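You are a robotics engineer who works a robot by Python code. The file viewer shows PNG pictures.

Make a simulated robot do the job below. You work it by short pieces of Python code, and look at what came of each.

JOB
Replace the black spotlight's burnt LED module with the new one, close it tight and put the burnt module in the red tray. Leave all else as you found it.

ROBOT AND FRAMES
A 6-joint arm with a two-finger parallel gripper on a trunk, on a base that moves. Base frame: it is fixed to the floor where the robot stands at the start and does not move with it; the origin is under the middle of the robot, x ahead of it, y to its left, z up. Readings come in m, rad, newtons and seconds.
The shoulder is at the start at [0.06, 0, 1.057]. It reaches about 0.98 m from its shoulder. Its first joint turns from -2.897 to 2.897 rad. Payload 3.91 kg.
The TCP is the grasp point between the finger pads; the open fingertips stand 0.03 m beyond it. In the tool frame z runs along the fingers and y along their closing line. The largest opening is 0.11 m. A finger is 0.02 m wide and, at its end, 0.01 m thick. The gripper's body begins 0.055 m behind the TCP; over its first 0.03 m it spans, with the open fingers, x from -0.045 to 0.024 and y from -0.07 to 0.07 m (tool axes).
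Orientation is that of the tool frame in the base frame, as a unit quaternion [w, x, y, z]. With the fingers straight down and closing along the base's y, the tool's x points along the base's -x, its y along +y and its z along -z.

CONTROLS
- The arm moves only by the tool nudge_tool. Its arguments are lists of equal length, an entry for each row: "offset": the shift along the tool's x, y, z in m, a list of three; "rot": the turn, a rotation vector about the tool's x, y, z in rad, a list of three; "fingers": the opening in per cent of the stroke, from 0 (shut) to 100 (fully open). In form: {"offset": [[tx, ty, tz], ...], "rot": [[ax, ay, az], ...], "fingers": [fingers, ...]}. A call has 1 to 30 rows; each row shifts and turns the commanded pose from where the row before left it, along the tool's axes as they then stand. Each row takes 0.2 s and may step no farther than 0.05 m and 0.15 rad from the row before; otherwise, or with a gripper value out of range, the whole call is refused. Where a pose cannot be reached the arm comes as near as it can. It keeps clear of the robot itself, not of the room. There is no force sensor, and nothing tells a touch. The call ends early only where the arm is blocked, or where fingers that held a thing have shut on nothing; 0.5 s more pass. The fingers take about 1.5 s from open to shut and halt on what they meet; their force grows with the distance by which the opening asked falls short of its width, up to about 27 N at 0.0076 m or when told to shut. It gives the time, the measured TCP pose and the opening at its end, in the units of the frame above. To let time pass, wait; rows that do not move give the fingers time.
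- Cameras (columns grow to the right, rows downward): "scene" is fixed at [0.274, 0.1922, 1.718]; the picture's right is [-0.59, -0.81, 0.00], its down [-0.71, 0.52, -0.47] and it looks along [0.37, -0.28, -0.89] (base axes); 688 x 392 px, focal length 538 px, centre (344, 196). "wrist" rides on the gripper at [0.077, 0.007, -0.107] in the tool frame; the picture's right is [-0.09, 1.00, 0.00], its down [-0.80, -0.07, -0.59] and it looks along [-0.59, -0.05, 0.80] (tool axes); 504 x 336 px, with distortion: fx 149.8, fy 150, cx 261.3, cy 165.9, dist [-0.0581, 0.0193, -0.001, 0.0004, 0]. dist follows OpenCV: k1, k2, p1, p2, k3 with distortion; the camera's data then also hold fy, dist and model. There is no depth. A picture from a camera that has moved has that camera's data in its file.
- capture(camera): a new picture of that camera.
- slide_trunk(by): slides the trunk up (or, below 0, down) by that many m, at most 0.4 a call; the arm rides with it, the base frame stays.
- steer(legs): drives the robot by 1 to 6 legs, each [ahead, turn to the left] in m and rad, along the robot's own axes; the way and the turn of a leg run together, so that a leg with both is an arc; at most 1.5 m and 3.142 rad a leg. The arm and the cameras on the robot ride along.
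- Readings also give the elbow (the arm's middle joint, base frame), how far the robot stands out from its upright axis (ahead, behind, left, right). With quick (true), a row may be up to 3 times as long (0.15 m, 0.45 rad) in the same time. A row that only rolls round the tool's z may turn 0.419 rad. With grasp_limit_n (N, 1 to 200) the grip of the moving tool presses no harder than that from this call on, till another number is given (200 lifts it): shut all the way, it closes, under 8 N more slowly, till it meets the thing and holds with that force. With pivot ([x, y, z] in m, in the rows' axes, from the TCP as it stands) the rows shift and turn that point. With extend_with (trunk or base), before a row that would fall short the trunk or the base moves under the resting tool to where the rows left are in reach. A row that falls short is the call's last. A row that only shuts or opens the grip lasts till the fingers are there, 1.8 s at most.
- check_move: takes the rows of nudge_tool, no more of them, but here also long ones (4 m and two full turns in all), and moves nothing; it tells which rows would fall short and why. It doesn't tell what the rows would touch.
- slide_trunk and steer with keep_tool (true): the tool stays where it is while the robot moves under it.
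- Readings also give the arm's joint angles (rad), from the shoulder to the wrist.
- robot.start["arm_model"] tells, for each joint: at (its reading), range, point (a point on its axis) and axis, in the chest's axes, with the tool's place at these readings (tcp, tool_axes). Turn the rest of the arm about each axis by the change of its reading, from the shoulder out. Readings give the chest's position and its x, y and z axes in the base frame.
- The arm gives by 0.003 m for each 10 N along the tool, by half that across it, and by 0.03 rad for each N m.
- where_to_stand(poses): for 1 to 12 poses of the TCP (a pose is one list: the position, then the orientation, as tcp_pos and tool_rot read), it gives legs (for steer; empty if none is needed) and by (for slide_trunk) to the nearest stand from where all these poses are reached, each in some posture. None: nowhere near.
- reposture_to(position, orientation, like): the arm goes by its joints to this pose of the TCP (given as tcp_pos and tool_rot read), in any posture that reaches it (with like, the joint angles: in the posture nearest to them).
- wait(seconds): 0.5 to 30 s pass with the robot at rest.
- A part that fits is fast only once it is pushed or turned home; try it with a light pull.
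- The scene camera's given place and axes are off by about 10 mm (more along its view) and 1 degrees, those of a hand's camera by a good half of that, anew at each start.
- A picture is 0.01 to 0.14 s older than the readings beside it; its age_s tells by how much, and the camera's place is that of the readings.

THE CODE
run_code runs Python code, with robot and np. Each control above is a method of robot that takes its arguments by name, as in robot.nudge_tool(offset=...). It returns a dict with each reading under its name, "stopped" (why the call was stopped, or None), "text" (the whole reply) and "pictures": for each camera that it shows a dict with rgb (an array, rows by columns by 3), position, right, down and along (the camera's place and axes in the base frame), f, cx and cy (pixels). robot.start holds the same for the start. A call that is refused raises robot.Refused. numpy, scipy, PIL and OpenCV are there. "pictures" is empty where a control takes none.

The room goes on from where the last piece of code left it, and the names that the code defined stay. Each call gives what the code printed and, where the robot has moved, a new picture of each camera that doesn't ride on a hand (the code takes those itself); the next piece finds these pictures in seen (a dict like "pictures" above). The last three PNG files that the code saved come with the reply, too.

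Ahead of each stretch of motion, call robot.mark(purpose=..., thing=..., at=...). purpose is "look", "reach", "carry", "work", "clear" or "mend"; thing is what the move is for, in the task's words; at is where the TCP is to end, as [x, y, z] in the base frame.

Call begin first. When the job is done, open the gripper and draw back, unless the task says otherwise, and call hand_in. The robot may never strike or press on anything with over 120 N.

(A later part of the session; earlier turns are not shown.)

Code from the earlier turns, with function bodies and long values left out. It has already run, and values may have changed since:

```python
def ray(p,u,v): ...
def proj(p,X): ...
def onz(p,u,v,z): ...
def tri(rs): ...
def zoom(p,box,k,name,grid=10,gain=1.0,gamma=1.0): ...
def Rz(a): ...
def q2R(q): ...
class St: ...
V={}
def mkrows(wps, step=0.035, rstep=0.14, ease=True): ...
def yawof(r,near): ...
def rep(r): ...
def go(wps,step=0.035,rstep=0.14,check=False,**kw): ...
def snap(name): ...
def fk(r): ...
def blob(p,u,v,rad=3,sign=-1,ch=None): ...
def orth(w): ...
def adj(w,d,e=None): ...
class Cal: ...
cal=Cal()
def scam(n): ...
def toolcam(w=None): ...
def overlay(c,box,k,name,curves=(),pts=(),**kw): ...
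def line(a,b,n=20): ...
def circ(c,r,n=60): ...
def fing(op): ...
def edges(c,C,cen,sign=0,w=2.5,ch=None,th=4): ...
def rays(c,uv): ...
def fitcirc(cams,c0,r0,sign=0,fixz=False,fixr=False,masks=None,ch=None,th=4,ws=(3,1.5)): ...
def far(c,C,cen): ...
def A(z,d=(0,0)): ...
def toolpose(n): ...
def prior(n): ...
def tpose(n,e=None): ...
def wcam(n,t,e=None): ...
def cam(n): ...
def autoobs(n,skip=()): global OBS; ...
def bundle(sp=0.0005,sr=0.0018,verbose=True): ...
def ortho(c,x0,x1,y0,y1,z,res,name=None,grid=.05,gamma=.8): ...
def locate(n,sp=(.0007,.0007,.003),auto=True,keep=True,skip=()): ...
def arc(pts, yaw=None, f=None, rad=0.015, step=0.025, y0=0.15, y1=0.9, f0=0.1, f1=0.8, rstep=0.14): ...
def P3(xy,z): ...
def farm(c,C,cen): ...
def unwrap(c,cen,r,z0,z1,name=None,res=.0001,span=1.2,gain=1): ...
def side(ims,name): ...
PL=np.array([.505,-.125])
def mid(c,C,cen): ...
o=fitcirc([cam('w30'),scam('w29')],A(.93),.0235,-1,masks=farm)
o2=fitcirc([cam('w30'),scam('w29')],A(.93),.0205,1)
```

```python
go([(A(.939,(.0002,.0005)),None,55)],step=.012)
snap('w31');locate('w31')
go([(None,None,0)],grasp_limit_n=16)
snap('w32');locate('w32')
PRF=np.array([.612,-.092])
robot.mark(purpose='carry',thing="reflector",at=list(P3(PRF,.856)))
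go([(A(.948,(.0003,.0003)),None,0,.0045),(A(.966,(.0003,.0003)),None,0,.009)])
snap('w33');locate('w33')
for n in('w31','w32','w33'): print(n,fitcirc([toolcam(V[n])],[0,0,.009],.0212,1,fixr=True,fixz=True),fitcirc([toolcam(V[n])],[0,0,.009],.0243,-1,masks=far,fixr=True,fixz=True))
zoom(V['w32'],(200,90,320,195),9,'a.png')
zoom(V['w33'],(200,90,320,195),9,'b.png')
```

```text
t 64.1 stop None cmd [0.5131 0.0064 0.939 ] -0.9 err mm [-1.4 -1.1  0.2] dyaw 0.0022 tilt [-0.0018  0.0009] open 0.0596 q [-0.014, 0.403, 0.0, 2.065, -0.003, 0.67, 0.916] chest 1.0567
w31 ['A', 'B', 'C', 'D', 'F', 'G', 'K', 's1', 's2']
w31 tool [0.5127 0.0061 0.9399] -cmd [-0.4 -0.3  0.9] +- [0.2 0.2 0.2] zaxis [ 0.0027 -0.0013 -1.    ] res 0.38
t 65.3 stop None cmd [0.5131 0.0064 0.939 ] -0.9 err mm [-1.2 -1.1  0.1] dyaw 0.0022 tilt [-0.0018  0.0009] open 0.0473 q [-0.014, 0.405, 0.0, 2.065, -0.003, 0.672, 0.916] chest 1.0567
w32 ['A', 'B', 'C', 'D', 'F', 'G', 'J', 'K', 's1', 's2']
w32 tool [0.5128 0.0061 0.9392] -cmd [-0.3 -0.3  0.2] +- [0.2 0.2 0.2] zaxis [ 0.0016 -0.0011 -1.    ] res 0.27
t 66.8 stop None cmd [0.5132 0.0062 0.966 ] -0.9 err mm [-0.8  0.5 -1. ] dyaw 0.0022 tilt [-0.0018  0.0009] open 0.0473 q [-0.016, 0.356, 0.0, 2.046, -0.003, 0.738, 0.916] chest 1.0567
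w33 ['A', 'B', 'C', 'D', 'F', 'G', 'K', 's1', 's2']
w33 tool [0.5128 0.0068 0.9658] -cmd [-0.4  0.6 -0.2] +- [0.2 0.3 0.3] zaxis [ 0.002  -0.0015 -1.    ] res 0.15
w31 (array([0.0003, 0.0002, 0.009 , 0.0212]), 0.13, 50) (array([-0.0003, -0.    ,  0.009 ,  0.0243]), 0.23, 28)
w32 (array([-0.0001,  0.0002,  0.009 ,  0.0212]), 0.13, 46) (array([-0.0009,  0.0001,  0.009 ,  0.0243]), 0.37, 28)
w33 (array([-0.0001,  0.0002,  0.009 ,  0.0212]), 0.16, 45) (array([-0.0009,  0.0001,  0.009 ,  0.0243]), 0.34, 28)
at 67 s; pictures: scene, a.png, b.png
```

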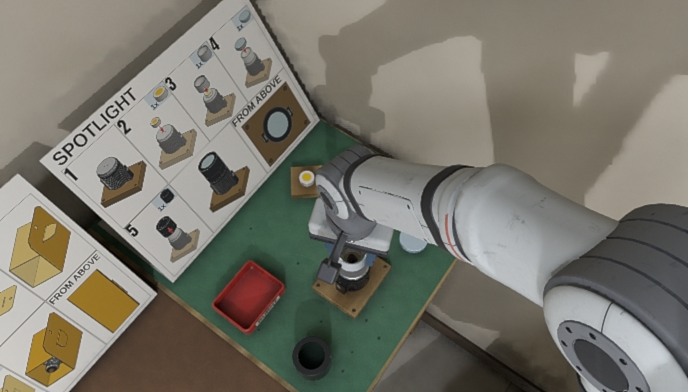

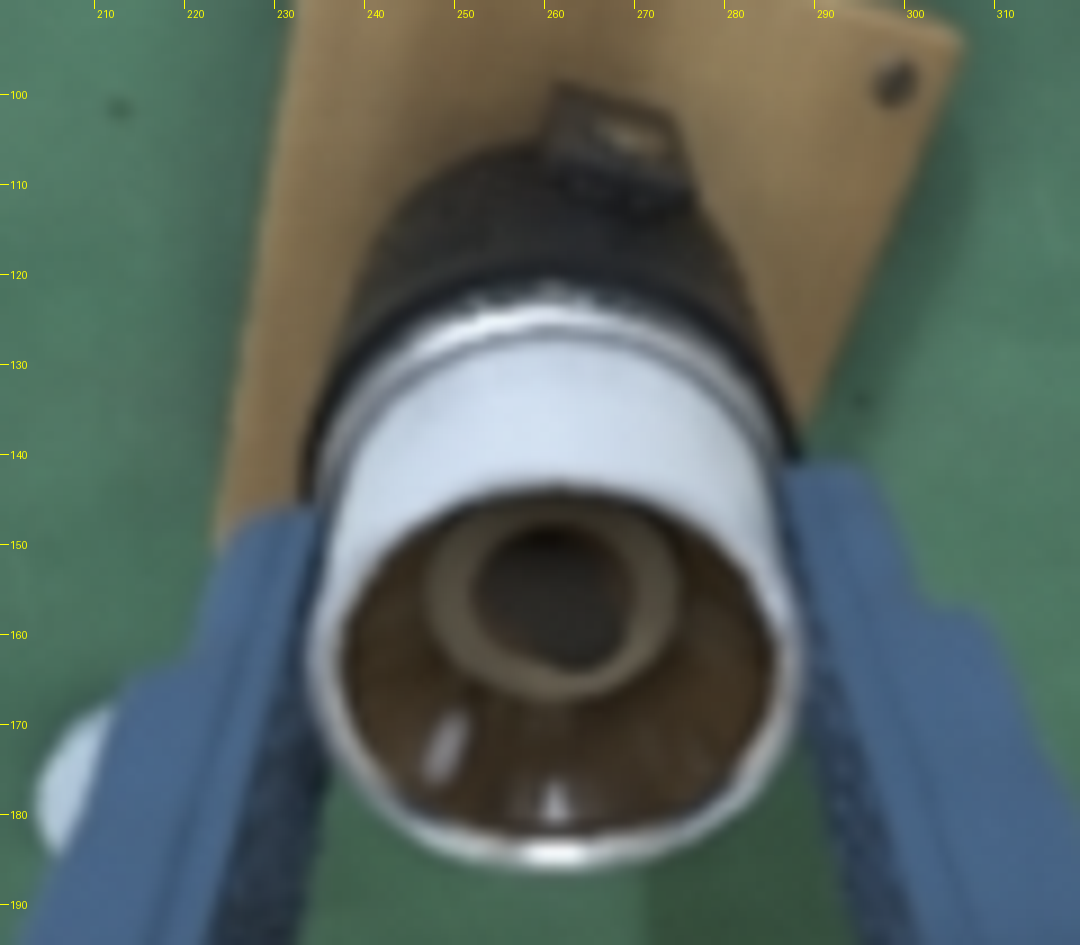

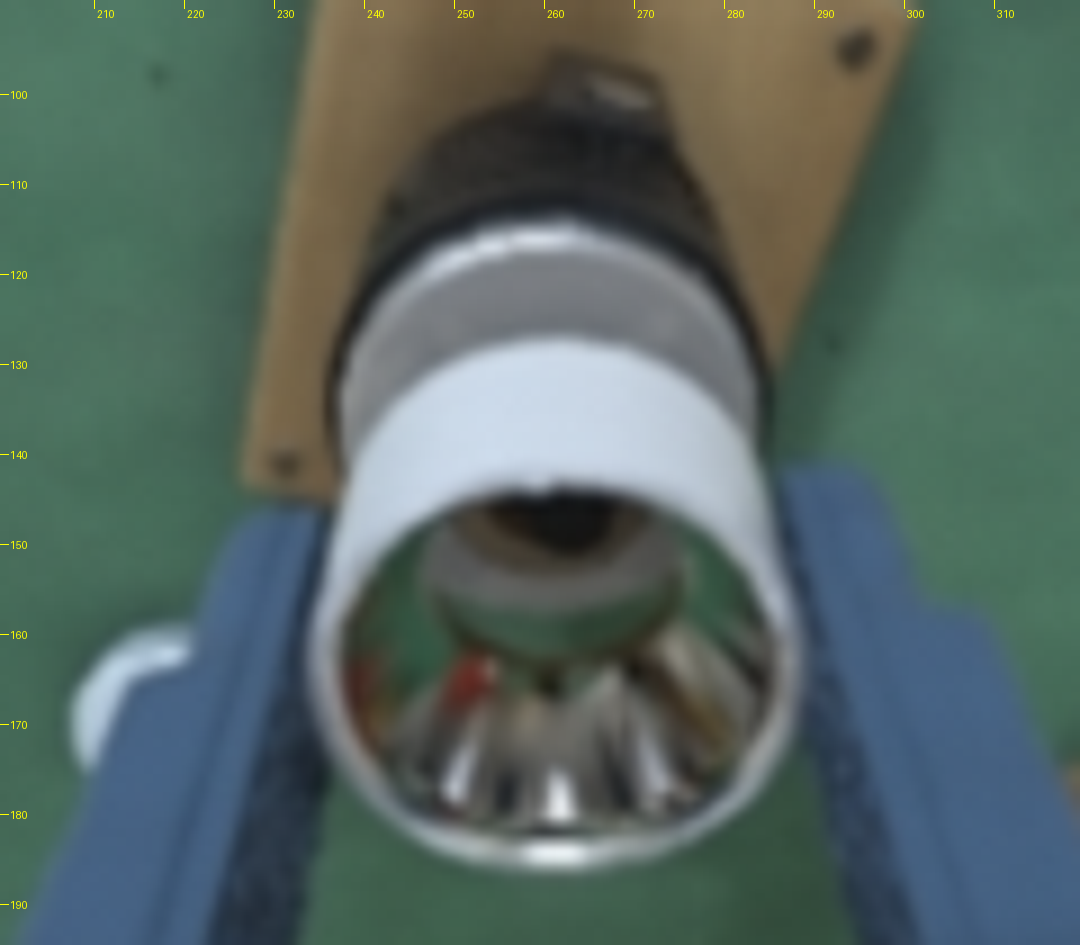

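```python
go(arc([P3(PRF,.968),P3(PRF,.861)],rad=.05,step=.03)+[(P3(PRF,.855),None,None,.003)])
snap('w34');locate('w34')
print(fitcirc([toolcam(V['w34'])],[0,0,.009],.0212,1,fixr=True,fixz=True))
overlay(cam('w34'),(0,0,504,230),3,'a.png',pts=list(cal.X.values()),grid=20)
zoom(V['w34']['scene'],(280,150,440,305),7,'c.png')
```

```text
t 69.4 stop None cmd [ 0.612 -0.092  0.855] -0.9 err mm [1.8 0.2 0.6] dyaw 0.0022 tilt [-0.0018  0.0009] open 0.0473 q [0.164, 0.744, 0.0, 1.721, -0.003, 0.675, 0.738] chest 1.0567
w34 ['H']
w34 tool [ 0.6127 -0.092   0.8566] -cmd [ 0.7 -0.   1.6] +- [0.6 0.7 0.6] zaxis [ 0.0017 -0.0013 -1.    ] res 0.01
(array([-0.0002,  0.0003,  0.009 ,  0.0212]), 0.14, 49)
at 69 s; pictures: scene, a.png, c.png
```

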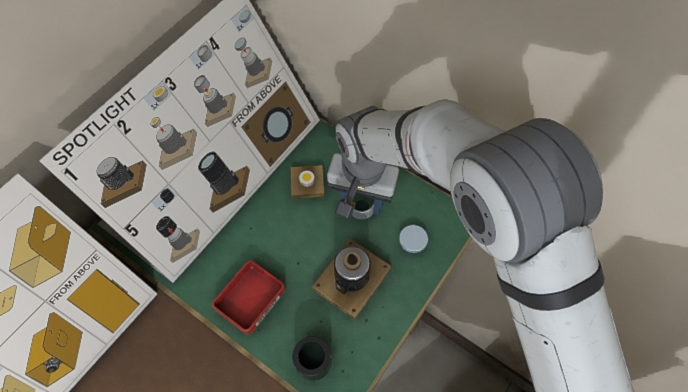

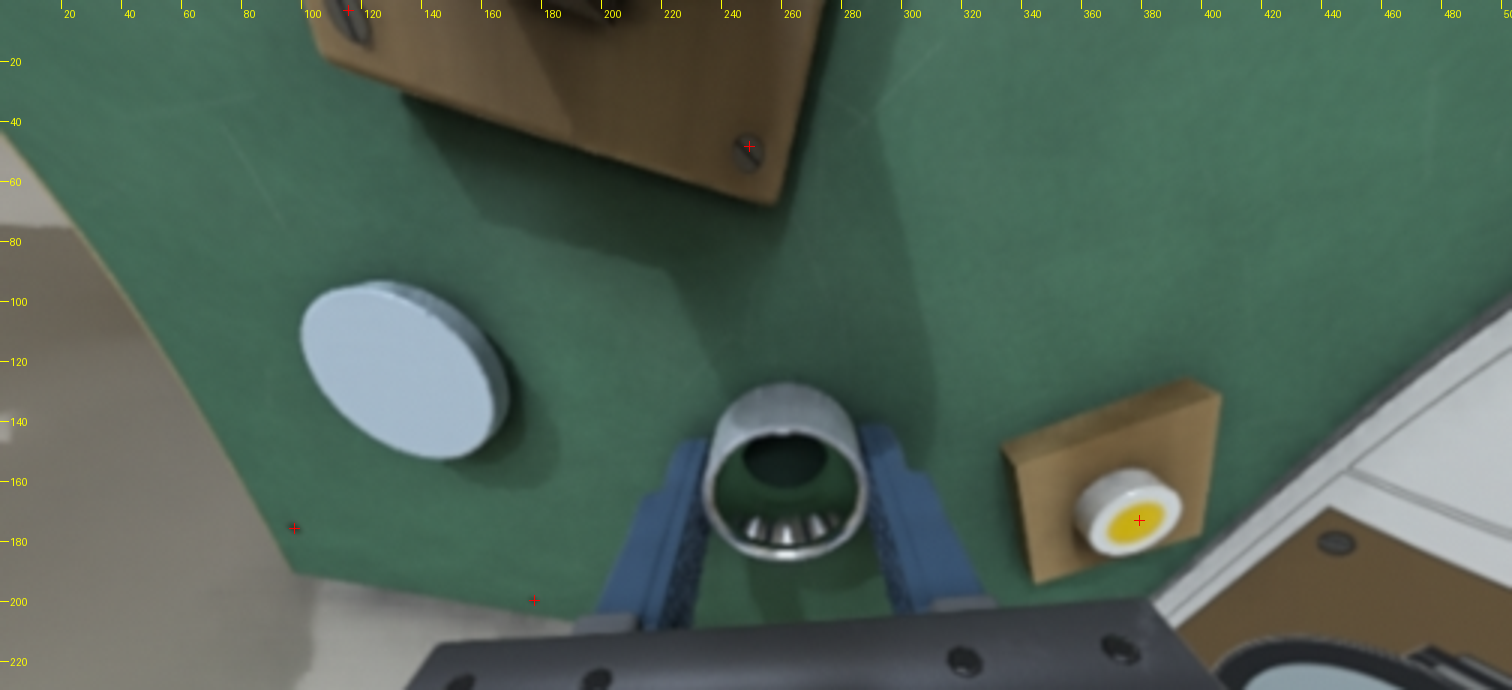

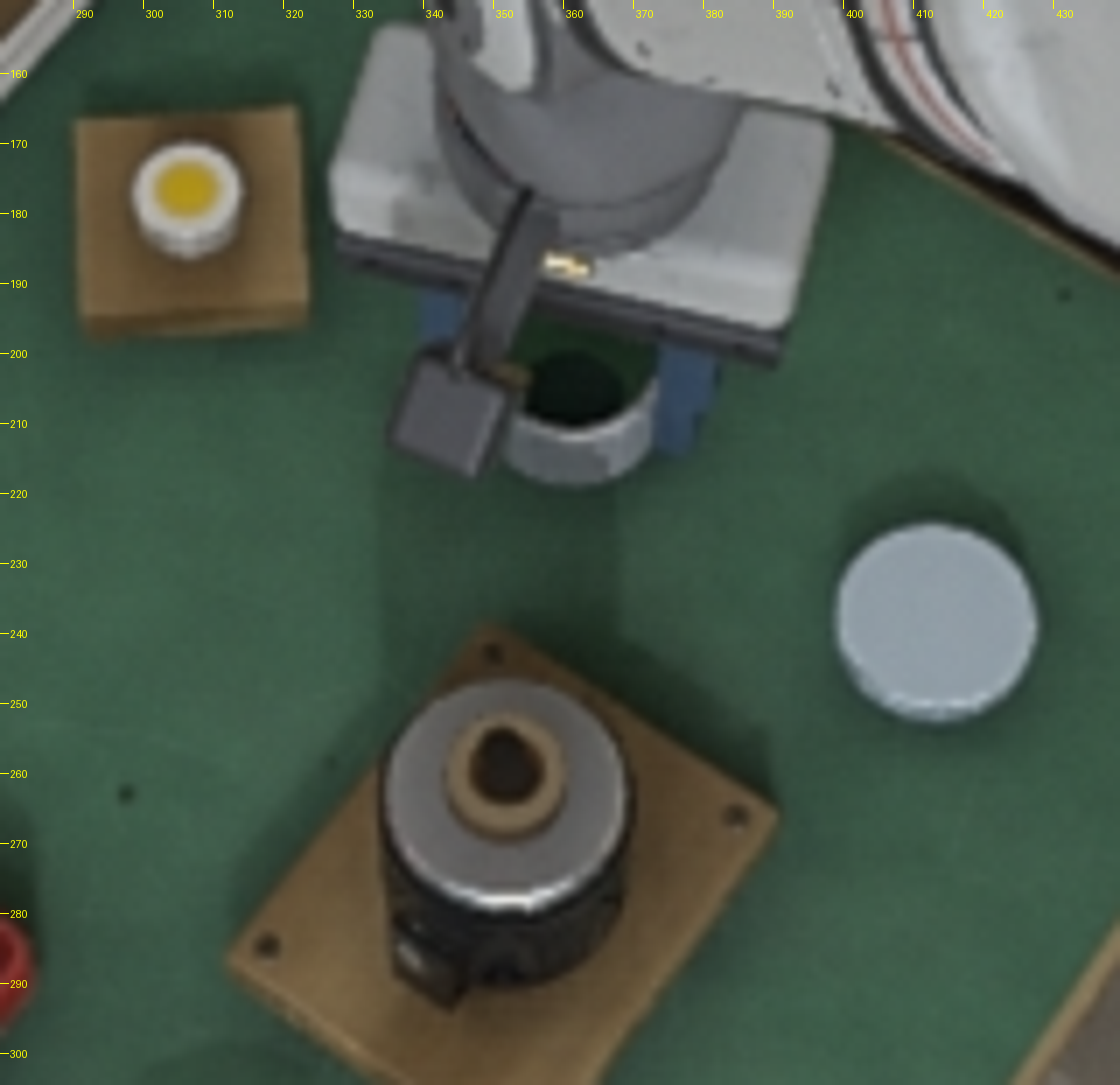

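```python
robot.mark(purpose='clear',thing="reflector",at=list(P3(PRF,.9)))
go([(P3(PRF,.8562),None,56)])
snap('w35')
print(fitcirc([toolcam(V['w35'])],[0,0,.009],.0212,1,fixr=True,fixz=True))
robot.mark(purpose='reach',thing="burnt LED module",at=list(A(.935)))
go(arc([P3(PRF,.966),A(.966,(0,.0008)),A(.955,(0,.0008))],f=38,f0=.45,f1=.95,rad=[.05,.01],step=.035))
snap('w36');locate('w36')
o=fitcirc([cam('w36'),scam('w35')],A(.903),.0265,-1,masks=farm);print(o)
o2=fitcirc([cam('w36'),scam('w35')],A(.915),.0133,-1,masks=farm,ch=[1,0,-1],th=2);print(o2)
overlay(cam('w36'),(210,90,310,185),10,'a.png',[circ(o[0][:3],o[0][3]),circ(o2[0][:3],o2[0][3],30)])
```

```text
t 69.9 stop None cmd [ 0.612  -0.092   0.8562] -0.9 err mm [ 1.9  0.2 -1.1] dyaw 0.0022 tilt [-0.0018  0.0009] open 0.0614 q [0.164, 0.744, 0.0, 1.721, -0.003, 0.675, 0.738] chest 1.0566
(array([-0.0004,  0.0002,  0.009 ,  0.0212]), 0.16, 47)
t 72.4 stop None cmd [0.5129 0.0067 0.955 ] -0.9 err mm [0.9 2.6 0.2] dyaw 0.0022 tilt [ 0.0037 -0.0062] open 0.041 q [-0.016, 0.377, 0.0, 2.049, 0.003, 0.719, 0.913] chest 1.0567
w36 ['A', 'B', 'C', 'D', 'F', 'G', 'H', 'J', 'K', 's1', 's2']
w36 tool [0.5136 0.0083 0.9557] -cmd [0.7 1.6 0.7] +- [0.2 0.2 0.2] zaxis [-0.0025  0.0024 -1.    ] res 0.71
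(array([0.5128, 0.0056, 0.9016, 0.027 ]), 0.09, 53)
(array([0.5131, 0.0055, 0.9139, 0.0136]), 0.21, 59)
at 72 s; pictures: scene, a.png
```

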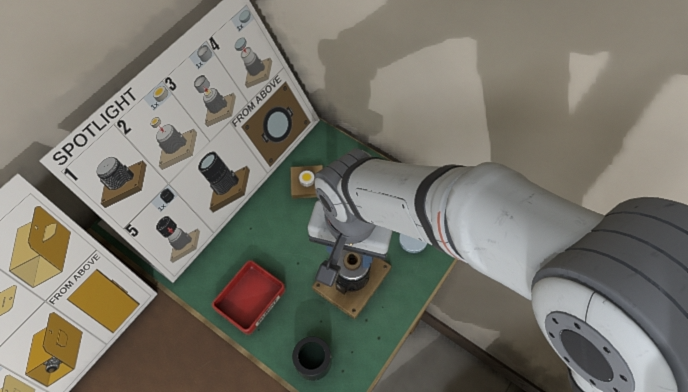

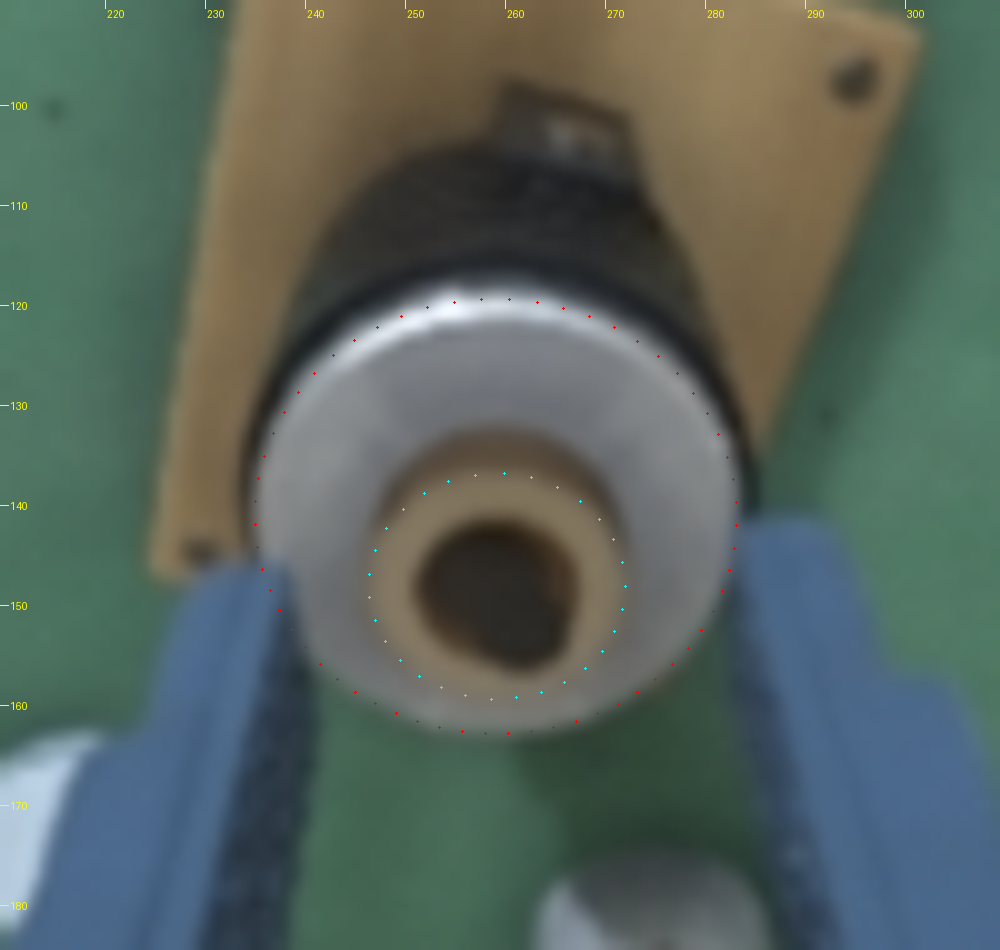

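```python
go([(A(.9338,(-.0003,-.0010)),None,36)],step=.011)
snap('w37');locate('w37')
go([(None,None,0)],grasp_limit_n=200)
snap('w38');locate('w38')
robot.mark(purpose='work',thing="burnt LED module (pull out)",at=list(A(.955)))
go([(A(.9405,(0,-.0005)),None,0,.0025)])
snap('w39');locate('w39')
zoom(V['w38'],(200,90,320,195),9,'a.png')
zoom(V['w39'],(200,90,320,195),9,'b.png')
```

```text
t 73.2 stop None cmd [0.5126 0.0049 0.9338] -0.9 err mm [-1.1 -0.2  0.8] dyaw 0.0022 tilt [ 0.0019 -0.0053] open 0.041 q [-0.009, 0.414, 0.0, 2.066, 0.005, 0.663, 0.904] chest 1.0568
w37 ['A', 'B', 'C', 'D', 'F', 'G', 'K', 's1', 's2']
w37 tool [0.512  0.005  0.9352] -cmd [-0.6  0.1  1.4] +- [0.2 0.2 0.2] zaxis [-0.0016  0.004  -1.    ] res 0.14
t 74.0 stop None cmd [0.5126 0.0049 0.9338] -0.9 err mm [-0.1 -0.6  0.9] dyaw 0.0022 tilt [ 0.0009 -0.0027] open 0.0265 q [-0.01, 0.414, 0.0, 2.065, 0.005, 0.663, 0.904] chest 1.0567
w38 ['A', 'B', 'C', 'D', 'F', 'G', 'K', 's1', 's2']
w38 tool [0.5127 0.0053 0.935 ] -cmd [0.1 0.4 1.2] +- [0.2 0.2 0.2] zaxis [ 0.001   0.0038 -1.    ] res 0.14
t 75.0 stop None cmd [0.5129 0.0054 0.9405] -0.9 err mm [-0.9  1.1 -4.4] dyaw 0.004 tilt [ 0.0036 -0.0017] open 0.0265 q [-0.01, 0.408, 0.0, 2.063, 0.002, 0.672, 0.906] chest 1.0566
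w39 ['A', 'B', 'C', 'D', 'F', 'G', 'K', 's1', 's2']
w39 tool [0.5129 0.0056 0.9365] -cmd [-0.   0.2 -4. ] +- [0.2 0.2 0.2] zaxis [-0.0031  0.0011 -1.    ] res 0.35
at 75 s; pictures: scene, a.png, b.png
```

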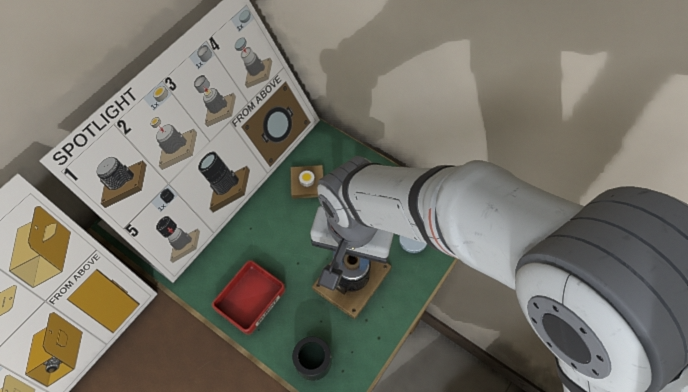

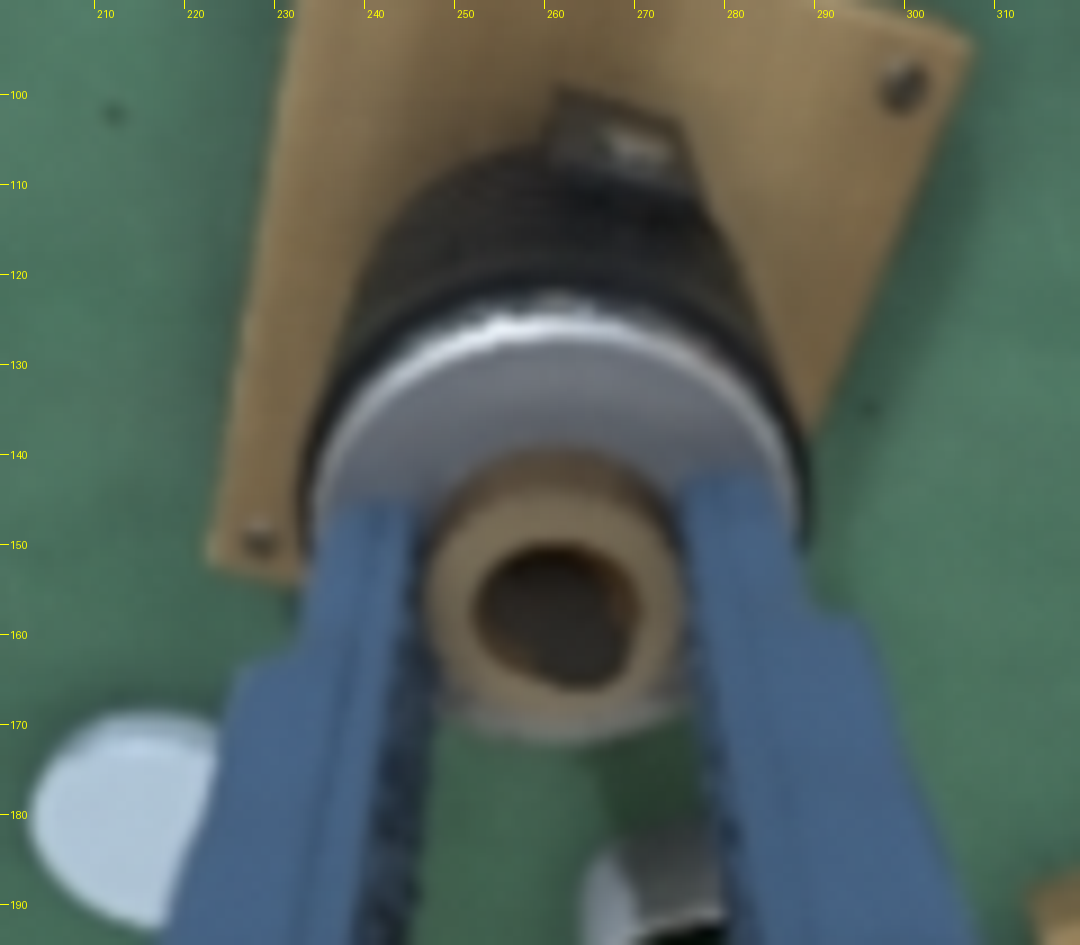

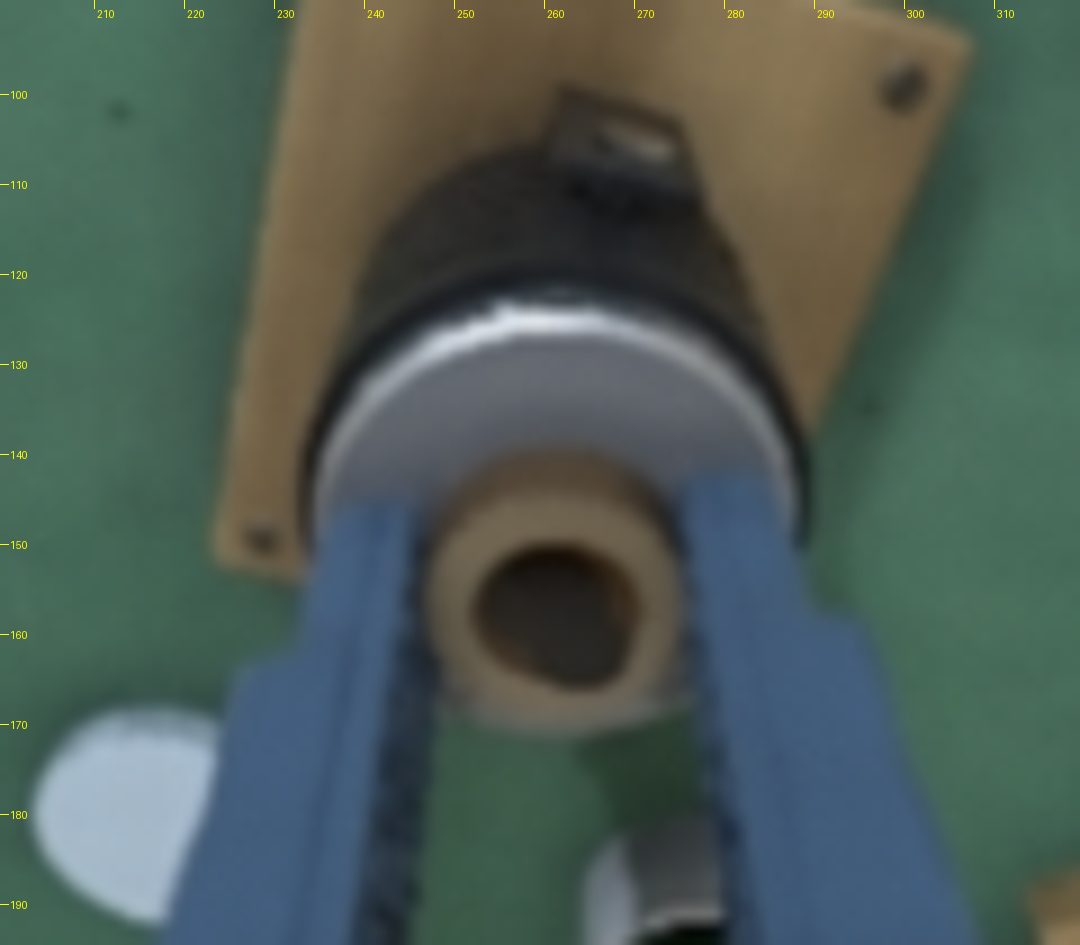

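```python
go([(A(.9445,(0,-.0003)),None,0,.002)])
snap('w40');p_=locate('w40');last='w40'
if p_[2]>.939:
    go([(A(.95,(0,-.0003)),None,0,.003),(A(.962,(0,0)),None,0,.007)])
    snap('w41');p_=locate('w41');last='w41'
zoom(V['w40'],(200,90,320,195),9,'a.png')
zoom(V[last],(200,90,320,195),9,'b.png')
```

```text
t 75.9 stop None cmd [0.5129 0.0056 0.9445] -0.9 err mm [ 0.4 -0.6  0. ] dyaw 0.0022 tilt [ 0.0009 -0.0027] open 0.0265 q [-0.01, 0.394, 0.0, 2.059, 0.003, 0.688, 0.906] chest 1.0567
w40 ['A', 'B', 'C', 'D', 'F', 'G', 'H', 'K', 's1', 's2']
w40 tool [0.5127 0.0054 0.9441] -cmd [-0.2 -0.2 -0.4] +- [0.2 0.2 0.2] zaxis [-0.001   0.0016 -1.    ] res 0.31
t 77.2 stop None cmd [0.5129 0.0059 0.962 ] -0.9 err mm [-1.3 -0.2 -0.7] dyaw 0.0022 tilt [ 0.0009 -0.0027] open 0.0265 q [-0.01, 0.363, 0.0, 2.051, 0.003, 0.73, 0.908] chest 1.0567
w41 ['A', 'B', 'C', 'D', 'F', 'G', 'J', 'K', 's1', 's2']
w41 tool [0.5117 0.0053 0.9619] -cmd [-1.2 -0.6 -0.1] +- [0.2 0.2 0.2] zaxis [-0.0016  0.0023 -1.    ] res 0.09
at 77 s; pictures: scene, a.png, b.png
```

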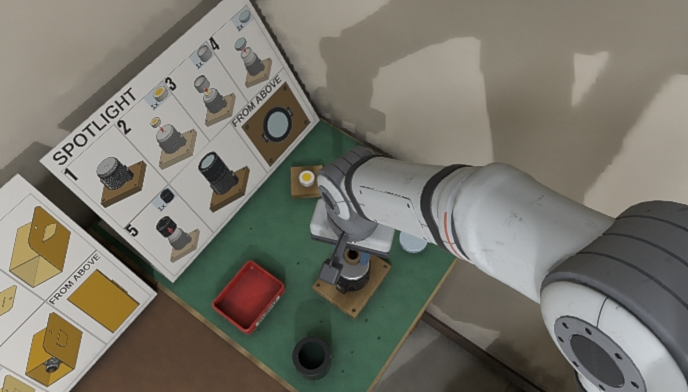

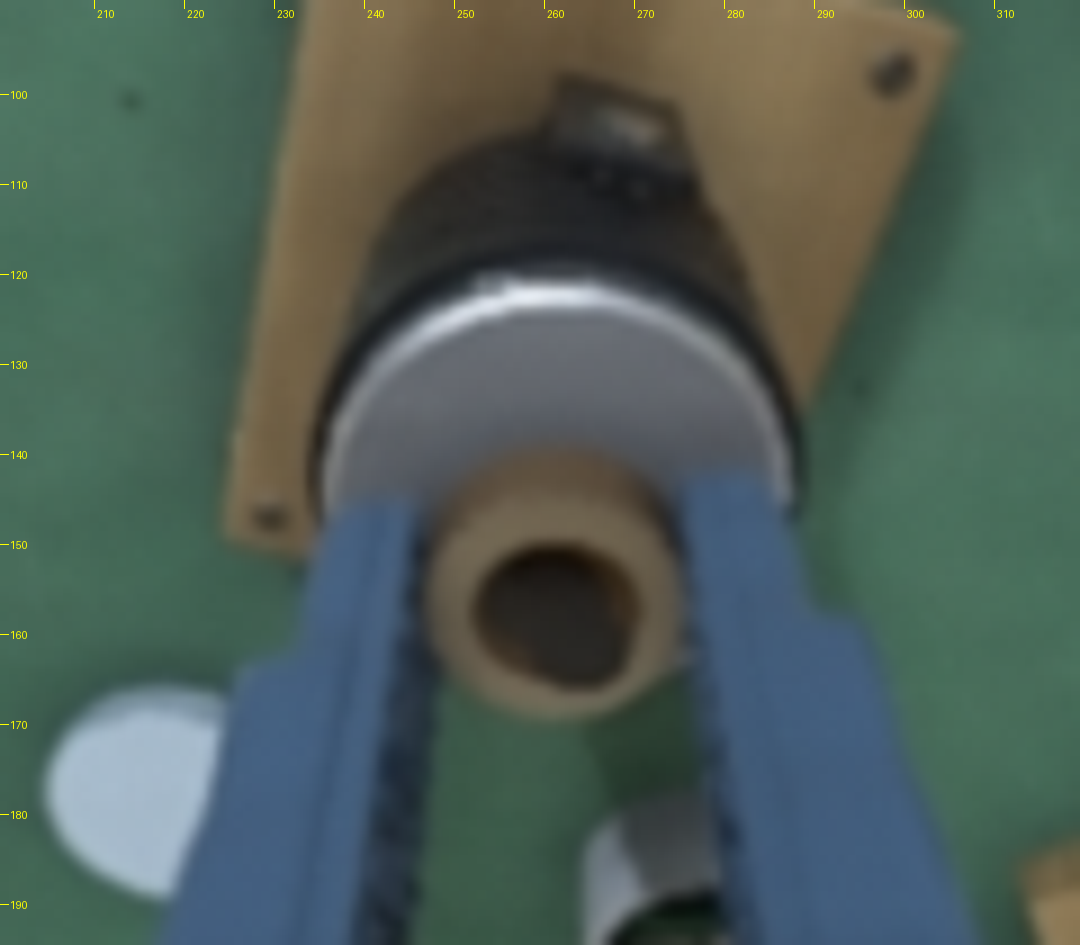

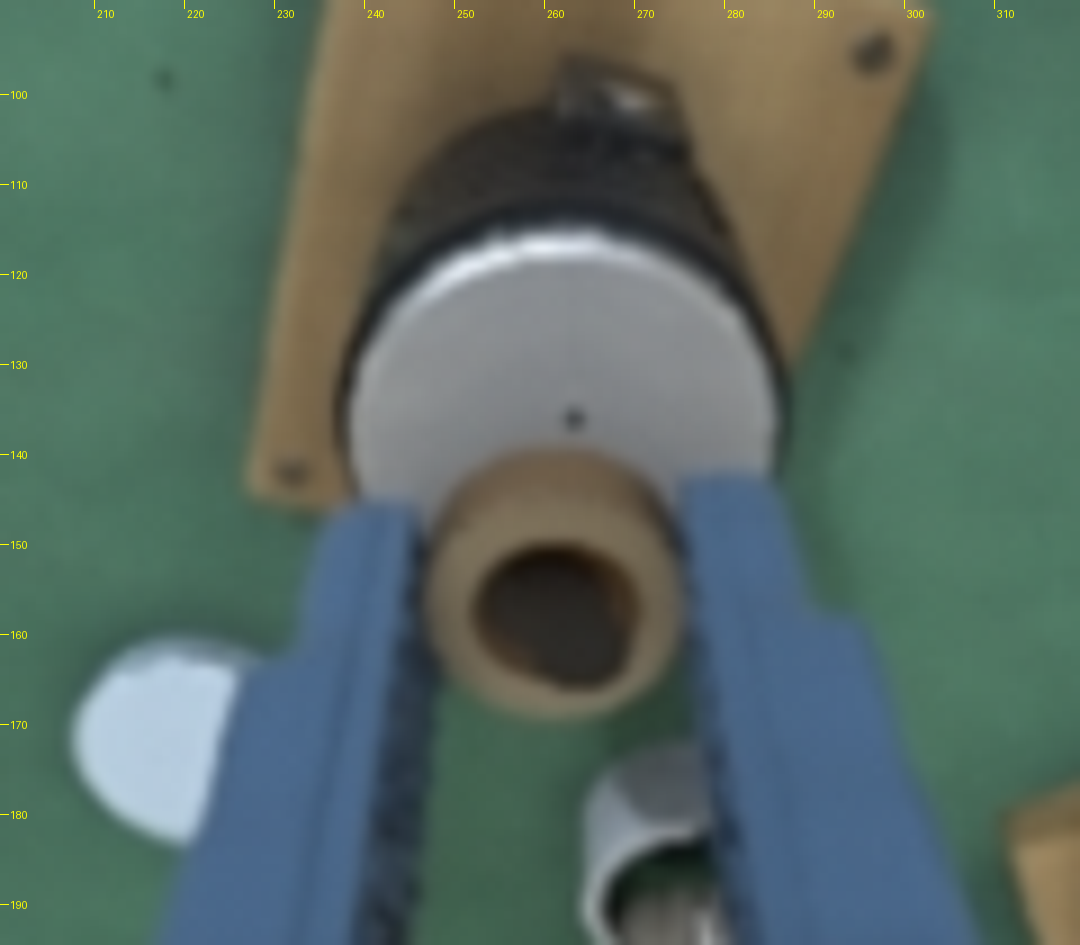

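```python
for a,b in [((284.5,285.5),(197.5,65.5)),((248.5,334),(137,80))]:
    print(tri([ray(cam('S'),*a),ray(cam('w3'),*b)]))
cs_=[onz(cam('S'),*uv,.85) for uv in[(250,259.5),(285.5,285.5),(248,334),(211,304.5)]];print(np.array(cs_),np.mean(cs_,0))
PT=np.mean(cs_,0)[:2]
robot.mark(purpose='carry',thing="burnt LED module",at=list(P3(PT,.864)))
go(arc([[.545,.073,.957]],yaw=-.7,step=.03))
snap('w42');locate('w42')
zoom(V['w42'],(160,100,280,205),9,'a.png')
zoom(V['w42']['scene'],(200,210,400,350),6,'b.png')
```

```text
(array([0.5662, 0.107 , 0.8361]), [np.float64(0.000645205172292392), np.float64(0.0006452051722926061)])
(array([0.533 , 0.2004, 0.8406]), [np.float64(0.0014801457627017685), np.float64(0.0014801457627017793)])
[[0.6355 0.1308 0.85  ]
 [0.561  0.1074 0.85  ]
 [0.5294 0.2001 0.85  ]
 [0.6067 0.2237 0.85  ]] [0.5832 0.1655 0.85  ]
t 78.4 stop None cmd [0.545 0.073 0.957] -0.7 err mm [-0.8  0.4 -2.1] dyaw -0.0004 tilt [ 0.0019 -0.0007] open 0.0265 q [-0.148, 0.443, 0.0, 1.932, 0.003, 0.766, 0.845] chest 1.0567
w42 ['A', 'B', 'C', 'D', 'G', 'H', 'K', 's1', 's2']
w42 tool [0.544  0.0732 0.9562] -cmd [-1.   0.2 -0.8] +- [0.2 0.2 0.2] zaxis [-0.0013  0.0001 -1.    ] res 0.13
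at 78 s; pictures: scene, a.png, b.png
```

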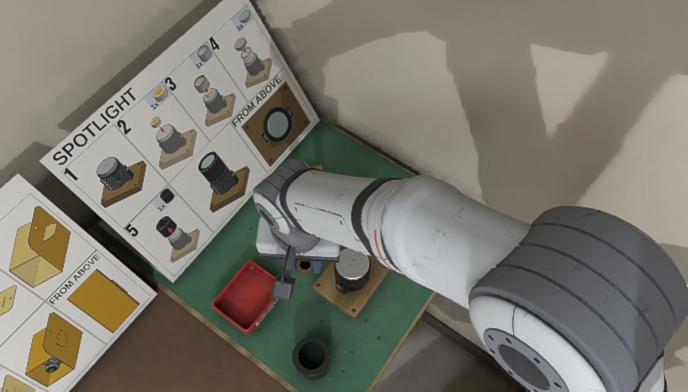

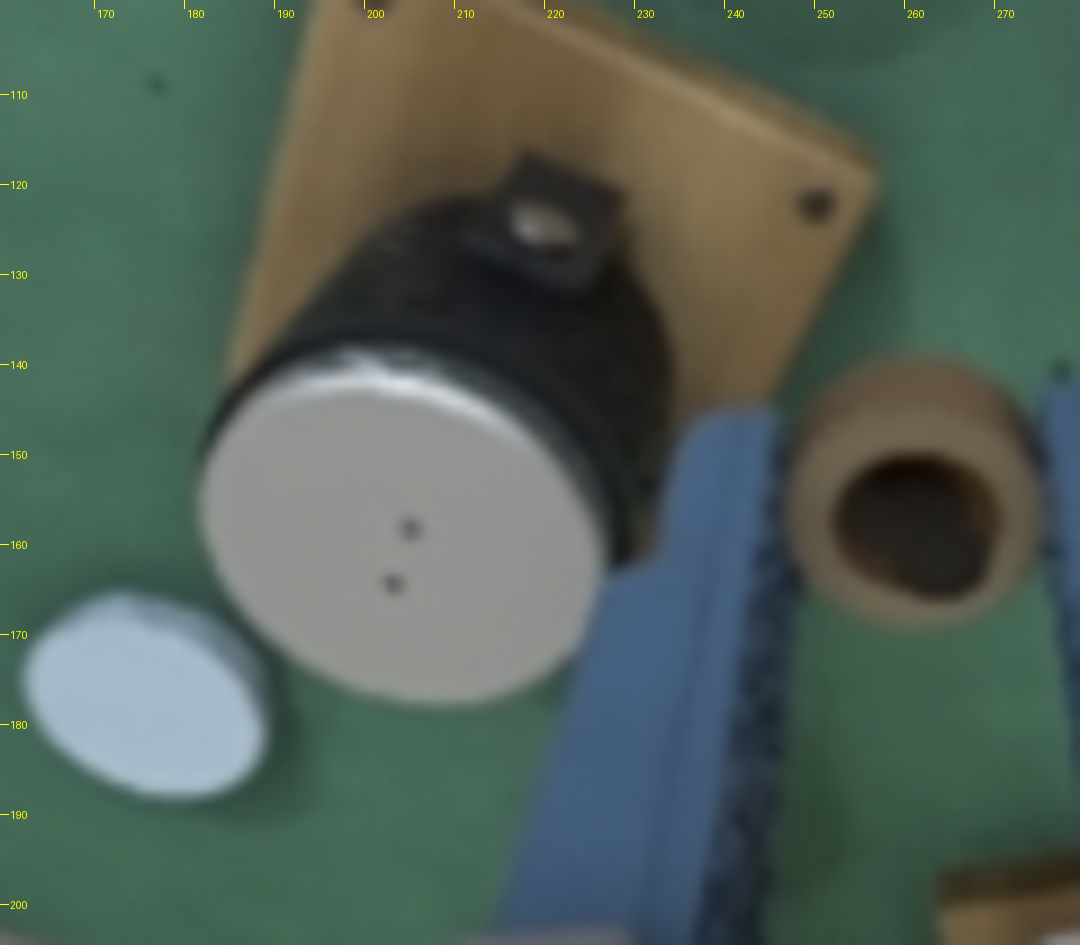

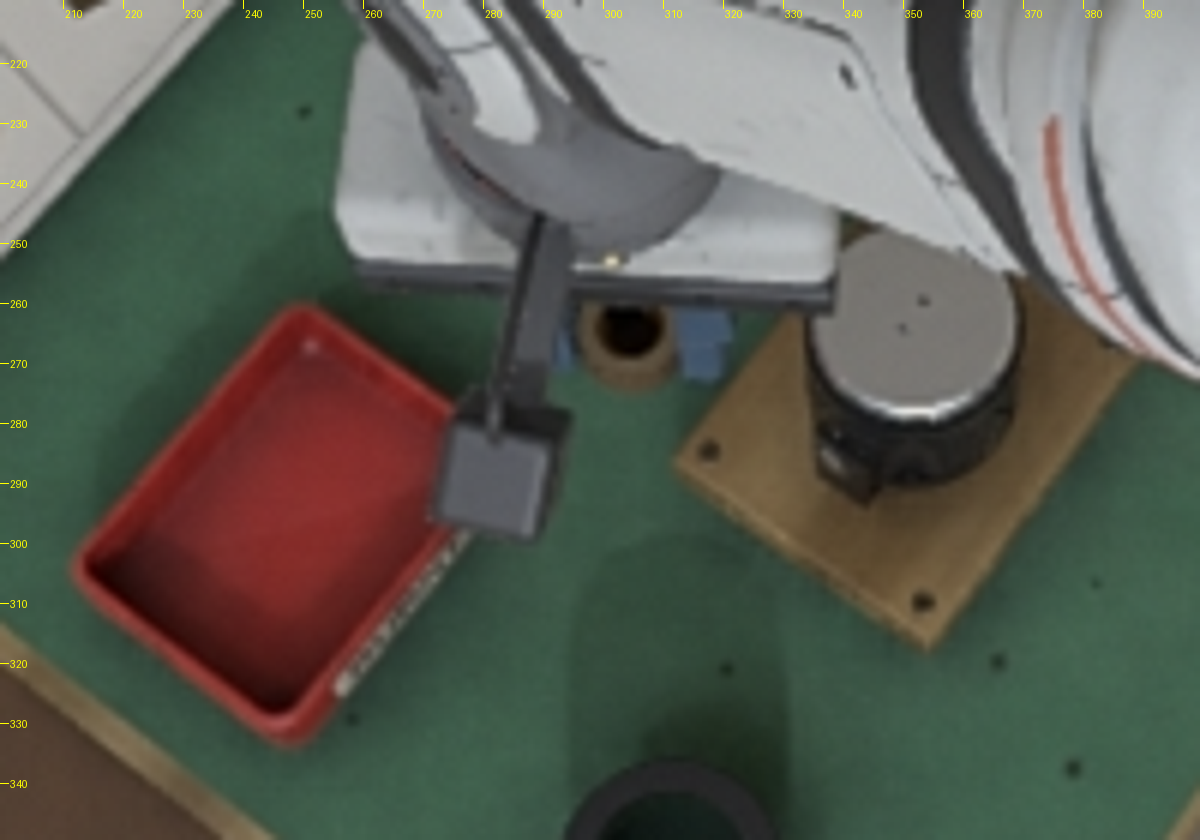

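```python
h1=[blob(V['w42'],205.2,158.2)[0],blob(V['w41'],263.3,136)[0],blob(V['w42']['scene'],350,264.3,2)[0]]
h2=[blob(V['w42'],203.2,164.4)[0],blob(V['w42']['scene'],353.4,259.6,2)[0]]
print(tri([ray(cam('w42'),*h1[0]),ray(cam('w41'),*h1[1]),ray(scam('w42'),*h1[2])]),tri([ray(cam('w42'),*h2[0]),ray(scam('w42'),*h2[1])]))
for c,a,b in[(cam('w42'),h1[0],h2[0]),(scam('w42'),h1[2],h2[1])]:
    a=onz(c,*a,.9025);b=onz(c,*b,.9025);print((a+b)/2,np.linalg.norm(a-b),np.arctan2(*(a-b)[1::-1]))
d=cal.X['s1']+cal.X['s2']-cal.X['s3']-cal.X['s4'];print('plate',np.arctan2(d[1],d[0]))
PT=np.array([.584,.165])
go(arc([P3(PT,.95),P3(PT,.868)],yaw=-.1,y0=0,y1=.7,rad=.05,step=.03))
snap('w43');locate('w43')
go([(P3(PT,.861),None,None,.003)])
snap('w44');locate('w44')
zoom(V['w44'],(160,60,360,220),5,'a.png')
```

```text
(array([0.5116, 0.0104, 0.9028]), [np.float64(6.916461021076571e-05), np.float64(4.693802539586041e-05), np.float64(8.527522639442239e-05)]) (array([0.5145, 0.0013, 0.9031]), [np.float64(0.00017559655731842552), np.float64(0.000175596557318414)])
[0.5132 0.0055 0.9025] 0.010017539752363603 1.8970759143080598
[0.5132 0.0058 0.9025] 0.009484999056303007 1.8656706673780266
plate 1.880828589914321
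t 80.3 stop None cmd [0.584 0.165 0.868] -0.1 err mm [-0.5  1.9 -1.3] dyaw 0.004 tilt [ 0.002  -0.0001] open 0.0265 q [-0.307, 0.703, 0.0, 1.765, 0.002, 0.675, 0.401] chest 1.0567
w43 ['C', 'F', 'J', 's2']
w43 tool [0.5822 0.1654 0.8669] -cmd [-1.8  0.4 -1.1] +- [0.3 0.2 0.3] zaxis [-0.0051  0.0011 -1.    ] res 1.4
t 81.1 stop None cmd [0.584 0.165 0.861] -0.1 err mm [-0.2 -0.5 -0.2] dyaw 0.004 tilt [ 0.002  -0.0001] open 0.0265 q [-0.305, 0.714, 0.0, 1.763, 0.0, 0.667, 0.401] chest 1.0567
w44 ['F', 'J']
w44 tool [0.583  0.1643 0.8623] -cmd [-1.  -0.7  1.3] +- [0.5 0.5 0.6] zaxis [-0.0026 -0.0007 -1.    ] res 0.12
at 81 s; pictures: scene, a.png
```

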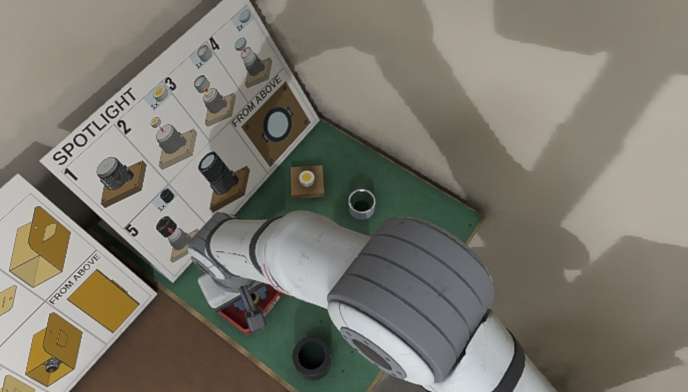

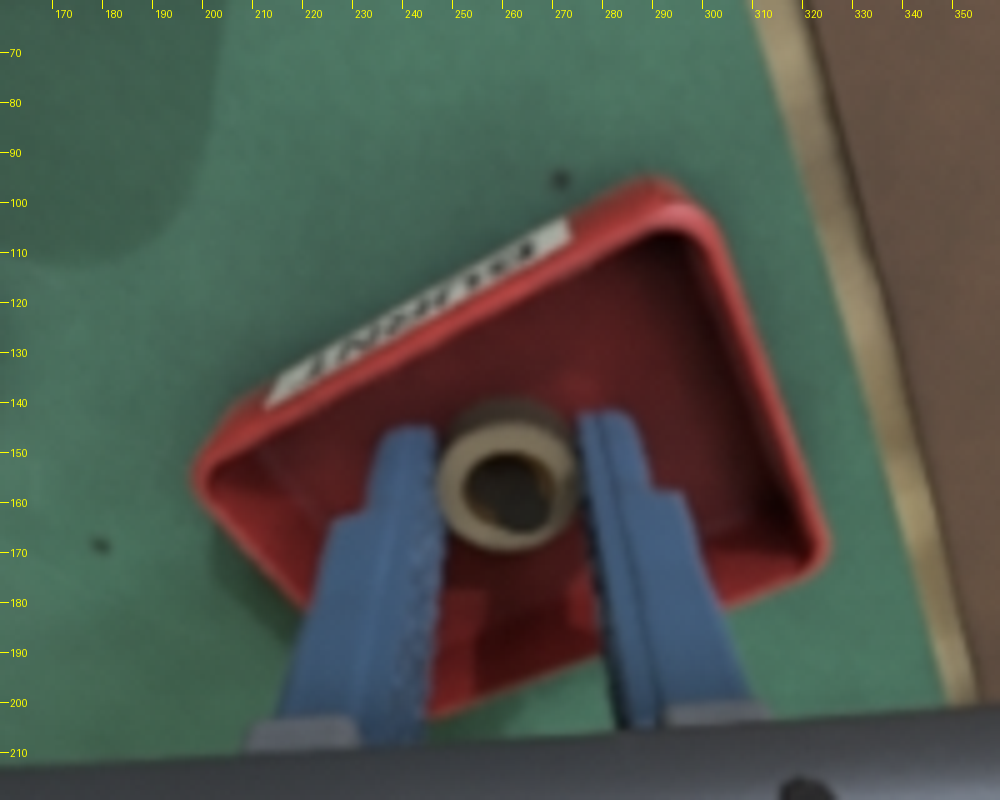

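```python
go([(P3(PT,.859),None,0)])
snap('w45');locate('w45')
robot.mark(purpose='clear',thing="burnt LED module",at=list(P3(PT,.91)))
go([(None,None,37)])
snap('w46')
zoom(V['w46'],(220,120,300,190),12,'a.png',gamma=.7)
bp=[tri([ray(cam('S'),*a),ray(cam('w2'),*b)]) for a,b in[((270.3,160),(422.2,99)),((305.2,122),(407.8,148)),((246.8,126.6),(-1,-1))][:2]]
print(bp)
print(tri([ray(cam('S'),283.5,88.5),ray(cam('w2'),469.7,161.5)]))
# block corners: scene / w34 / w2
for a,b,c in[((290.3,166.6),(406.2,131.3),(395.2,111)),((322.3,164.5),(399.7,177.7),(369.3,135.3)),((323.6,192.5),(344.3,194),(351,118.5)),((291.3,195),(338,154.5),(376.5,93.5))]:
    print(onz(cam('S'),*a,.833),onz(cam('w34'),*b,.833),onz(cam('w2'),*c,.833))
o=fitcirc([cam('w34'),cam('S'),cam('w2'),cam('w27')],cal.X['led'],.0088,-1,ch=[.5,.5,-1]);print(o)
o=fitcirc([cam('w34'),cam('S'),cam('w2'),cam('w27')],cal.X['led'],.0135,-1,masks=far);print(o)
side([zoom(V['w34'],(345,140,405,195),10,None),zoom(V['w27'],(425,165,485,210),10,None)],'b.png')
```

```text
t 81.4 stop None cmd [0.584 0.165 0.859] -0.1 err mm [-0.3 -0.5  1.7] dyaw 0.004 tilt [ 0.002  -0.0001] open 0.0265 q [-0.305, 0.714, 0.0, 1.763, 0.0, 0.667, 0.401] chest 1.0568
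w45 ['F', 'J']
w45 tool [0.5827 0.1642 0.8617] -cmd [-1.3 -0.8  2.7] +- [0.5 0.5 0.6] zaxis [-0.0027 -0.001  -1.    ] res 0.16
t 82.2 stop None cmd [0.584 0.165 0.859] -0.1 err mm [-1.3 -0.5  0.4] dyaw 0.004 tilt [ 0.002  -0.0001] open 0.0406 q [-0.305, 0.717, 0.0, 1.763, 0.0, 0.661, 0.401] chest 1.0566
[(array([ 0.7862, -0.0059,  0.8431]), [np.float64(9.807705500290376e-05), np.float64(9.807705500294121e-05)]), (array([ 0.8185, -0.1083,  0.8436]), [np.float64(0.00013490270698607133), np.float64(0.00013490270698621412)])]
(array([ 0.8584, -0.0941,  0.9177]), [np.float64(0.0009774700096690306), np.float64(0.0009774700096689356)])
[ 0.7571 -0.0309  0.833 ] [ 0.7067 -0.0001  0.833 ] [ 0.756  -0.0298  0.833 ]
[ 0.7247 -0.0824  0.833 ] [ 0.7573 -0.032   0.833 ] [ 0.7244 -0.0816  0.833 ]
[ 0.674  -0.0496  0.833 ] [ 0.7245 -0.0828  0.833 ] [ 0.6711 -0.0445  0.833 ]
[0.7053 0.0014 0.833 ] [ 0.6737 -0.0503  0.833 ] [0.704  0.0023 0.833 ]
(array([ 0.7146, -0.0402,  0.8455,  0.008 ]), 0.2, 189)
(array([ 0.7149, -0.0404,  0.8456,  0.0135]), 0.23, 114)
at 82 s; pictures: scene, a.png, b.png
```

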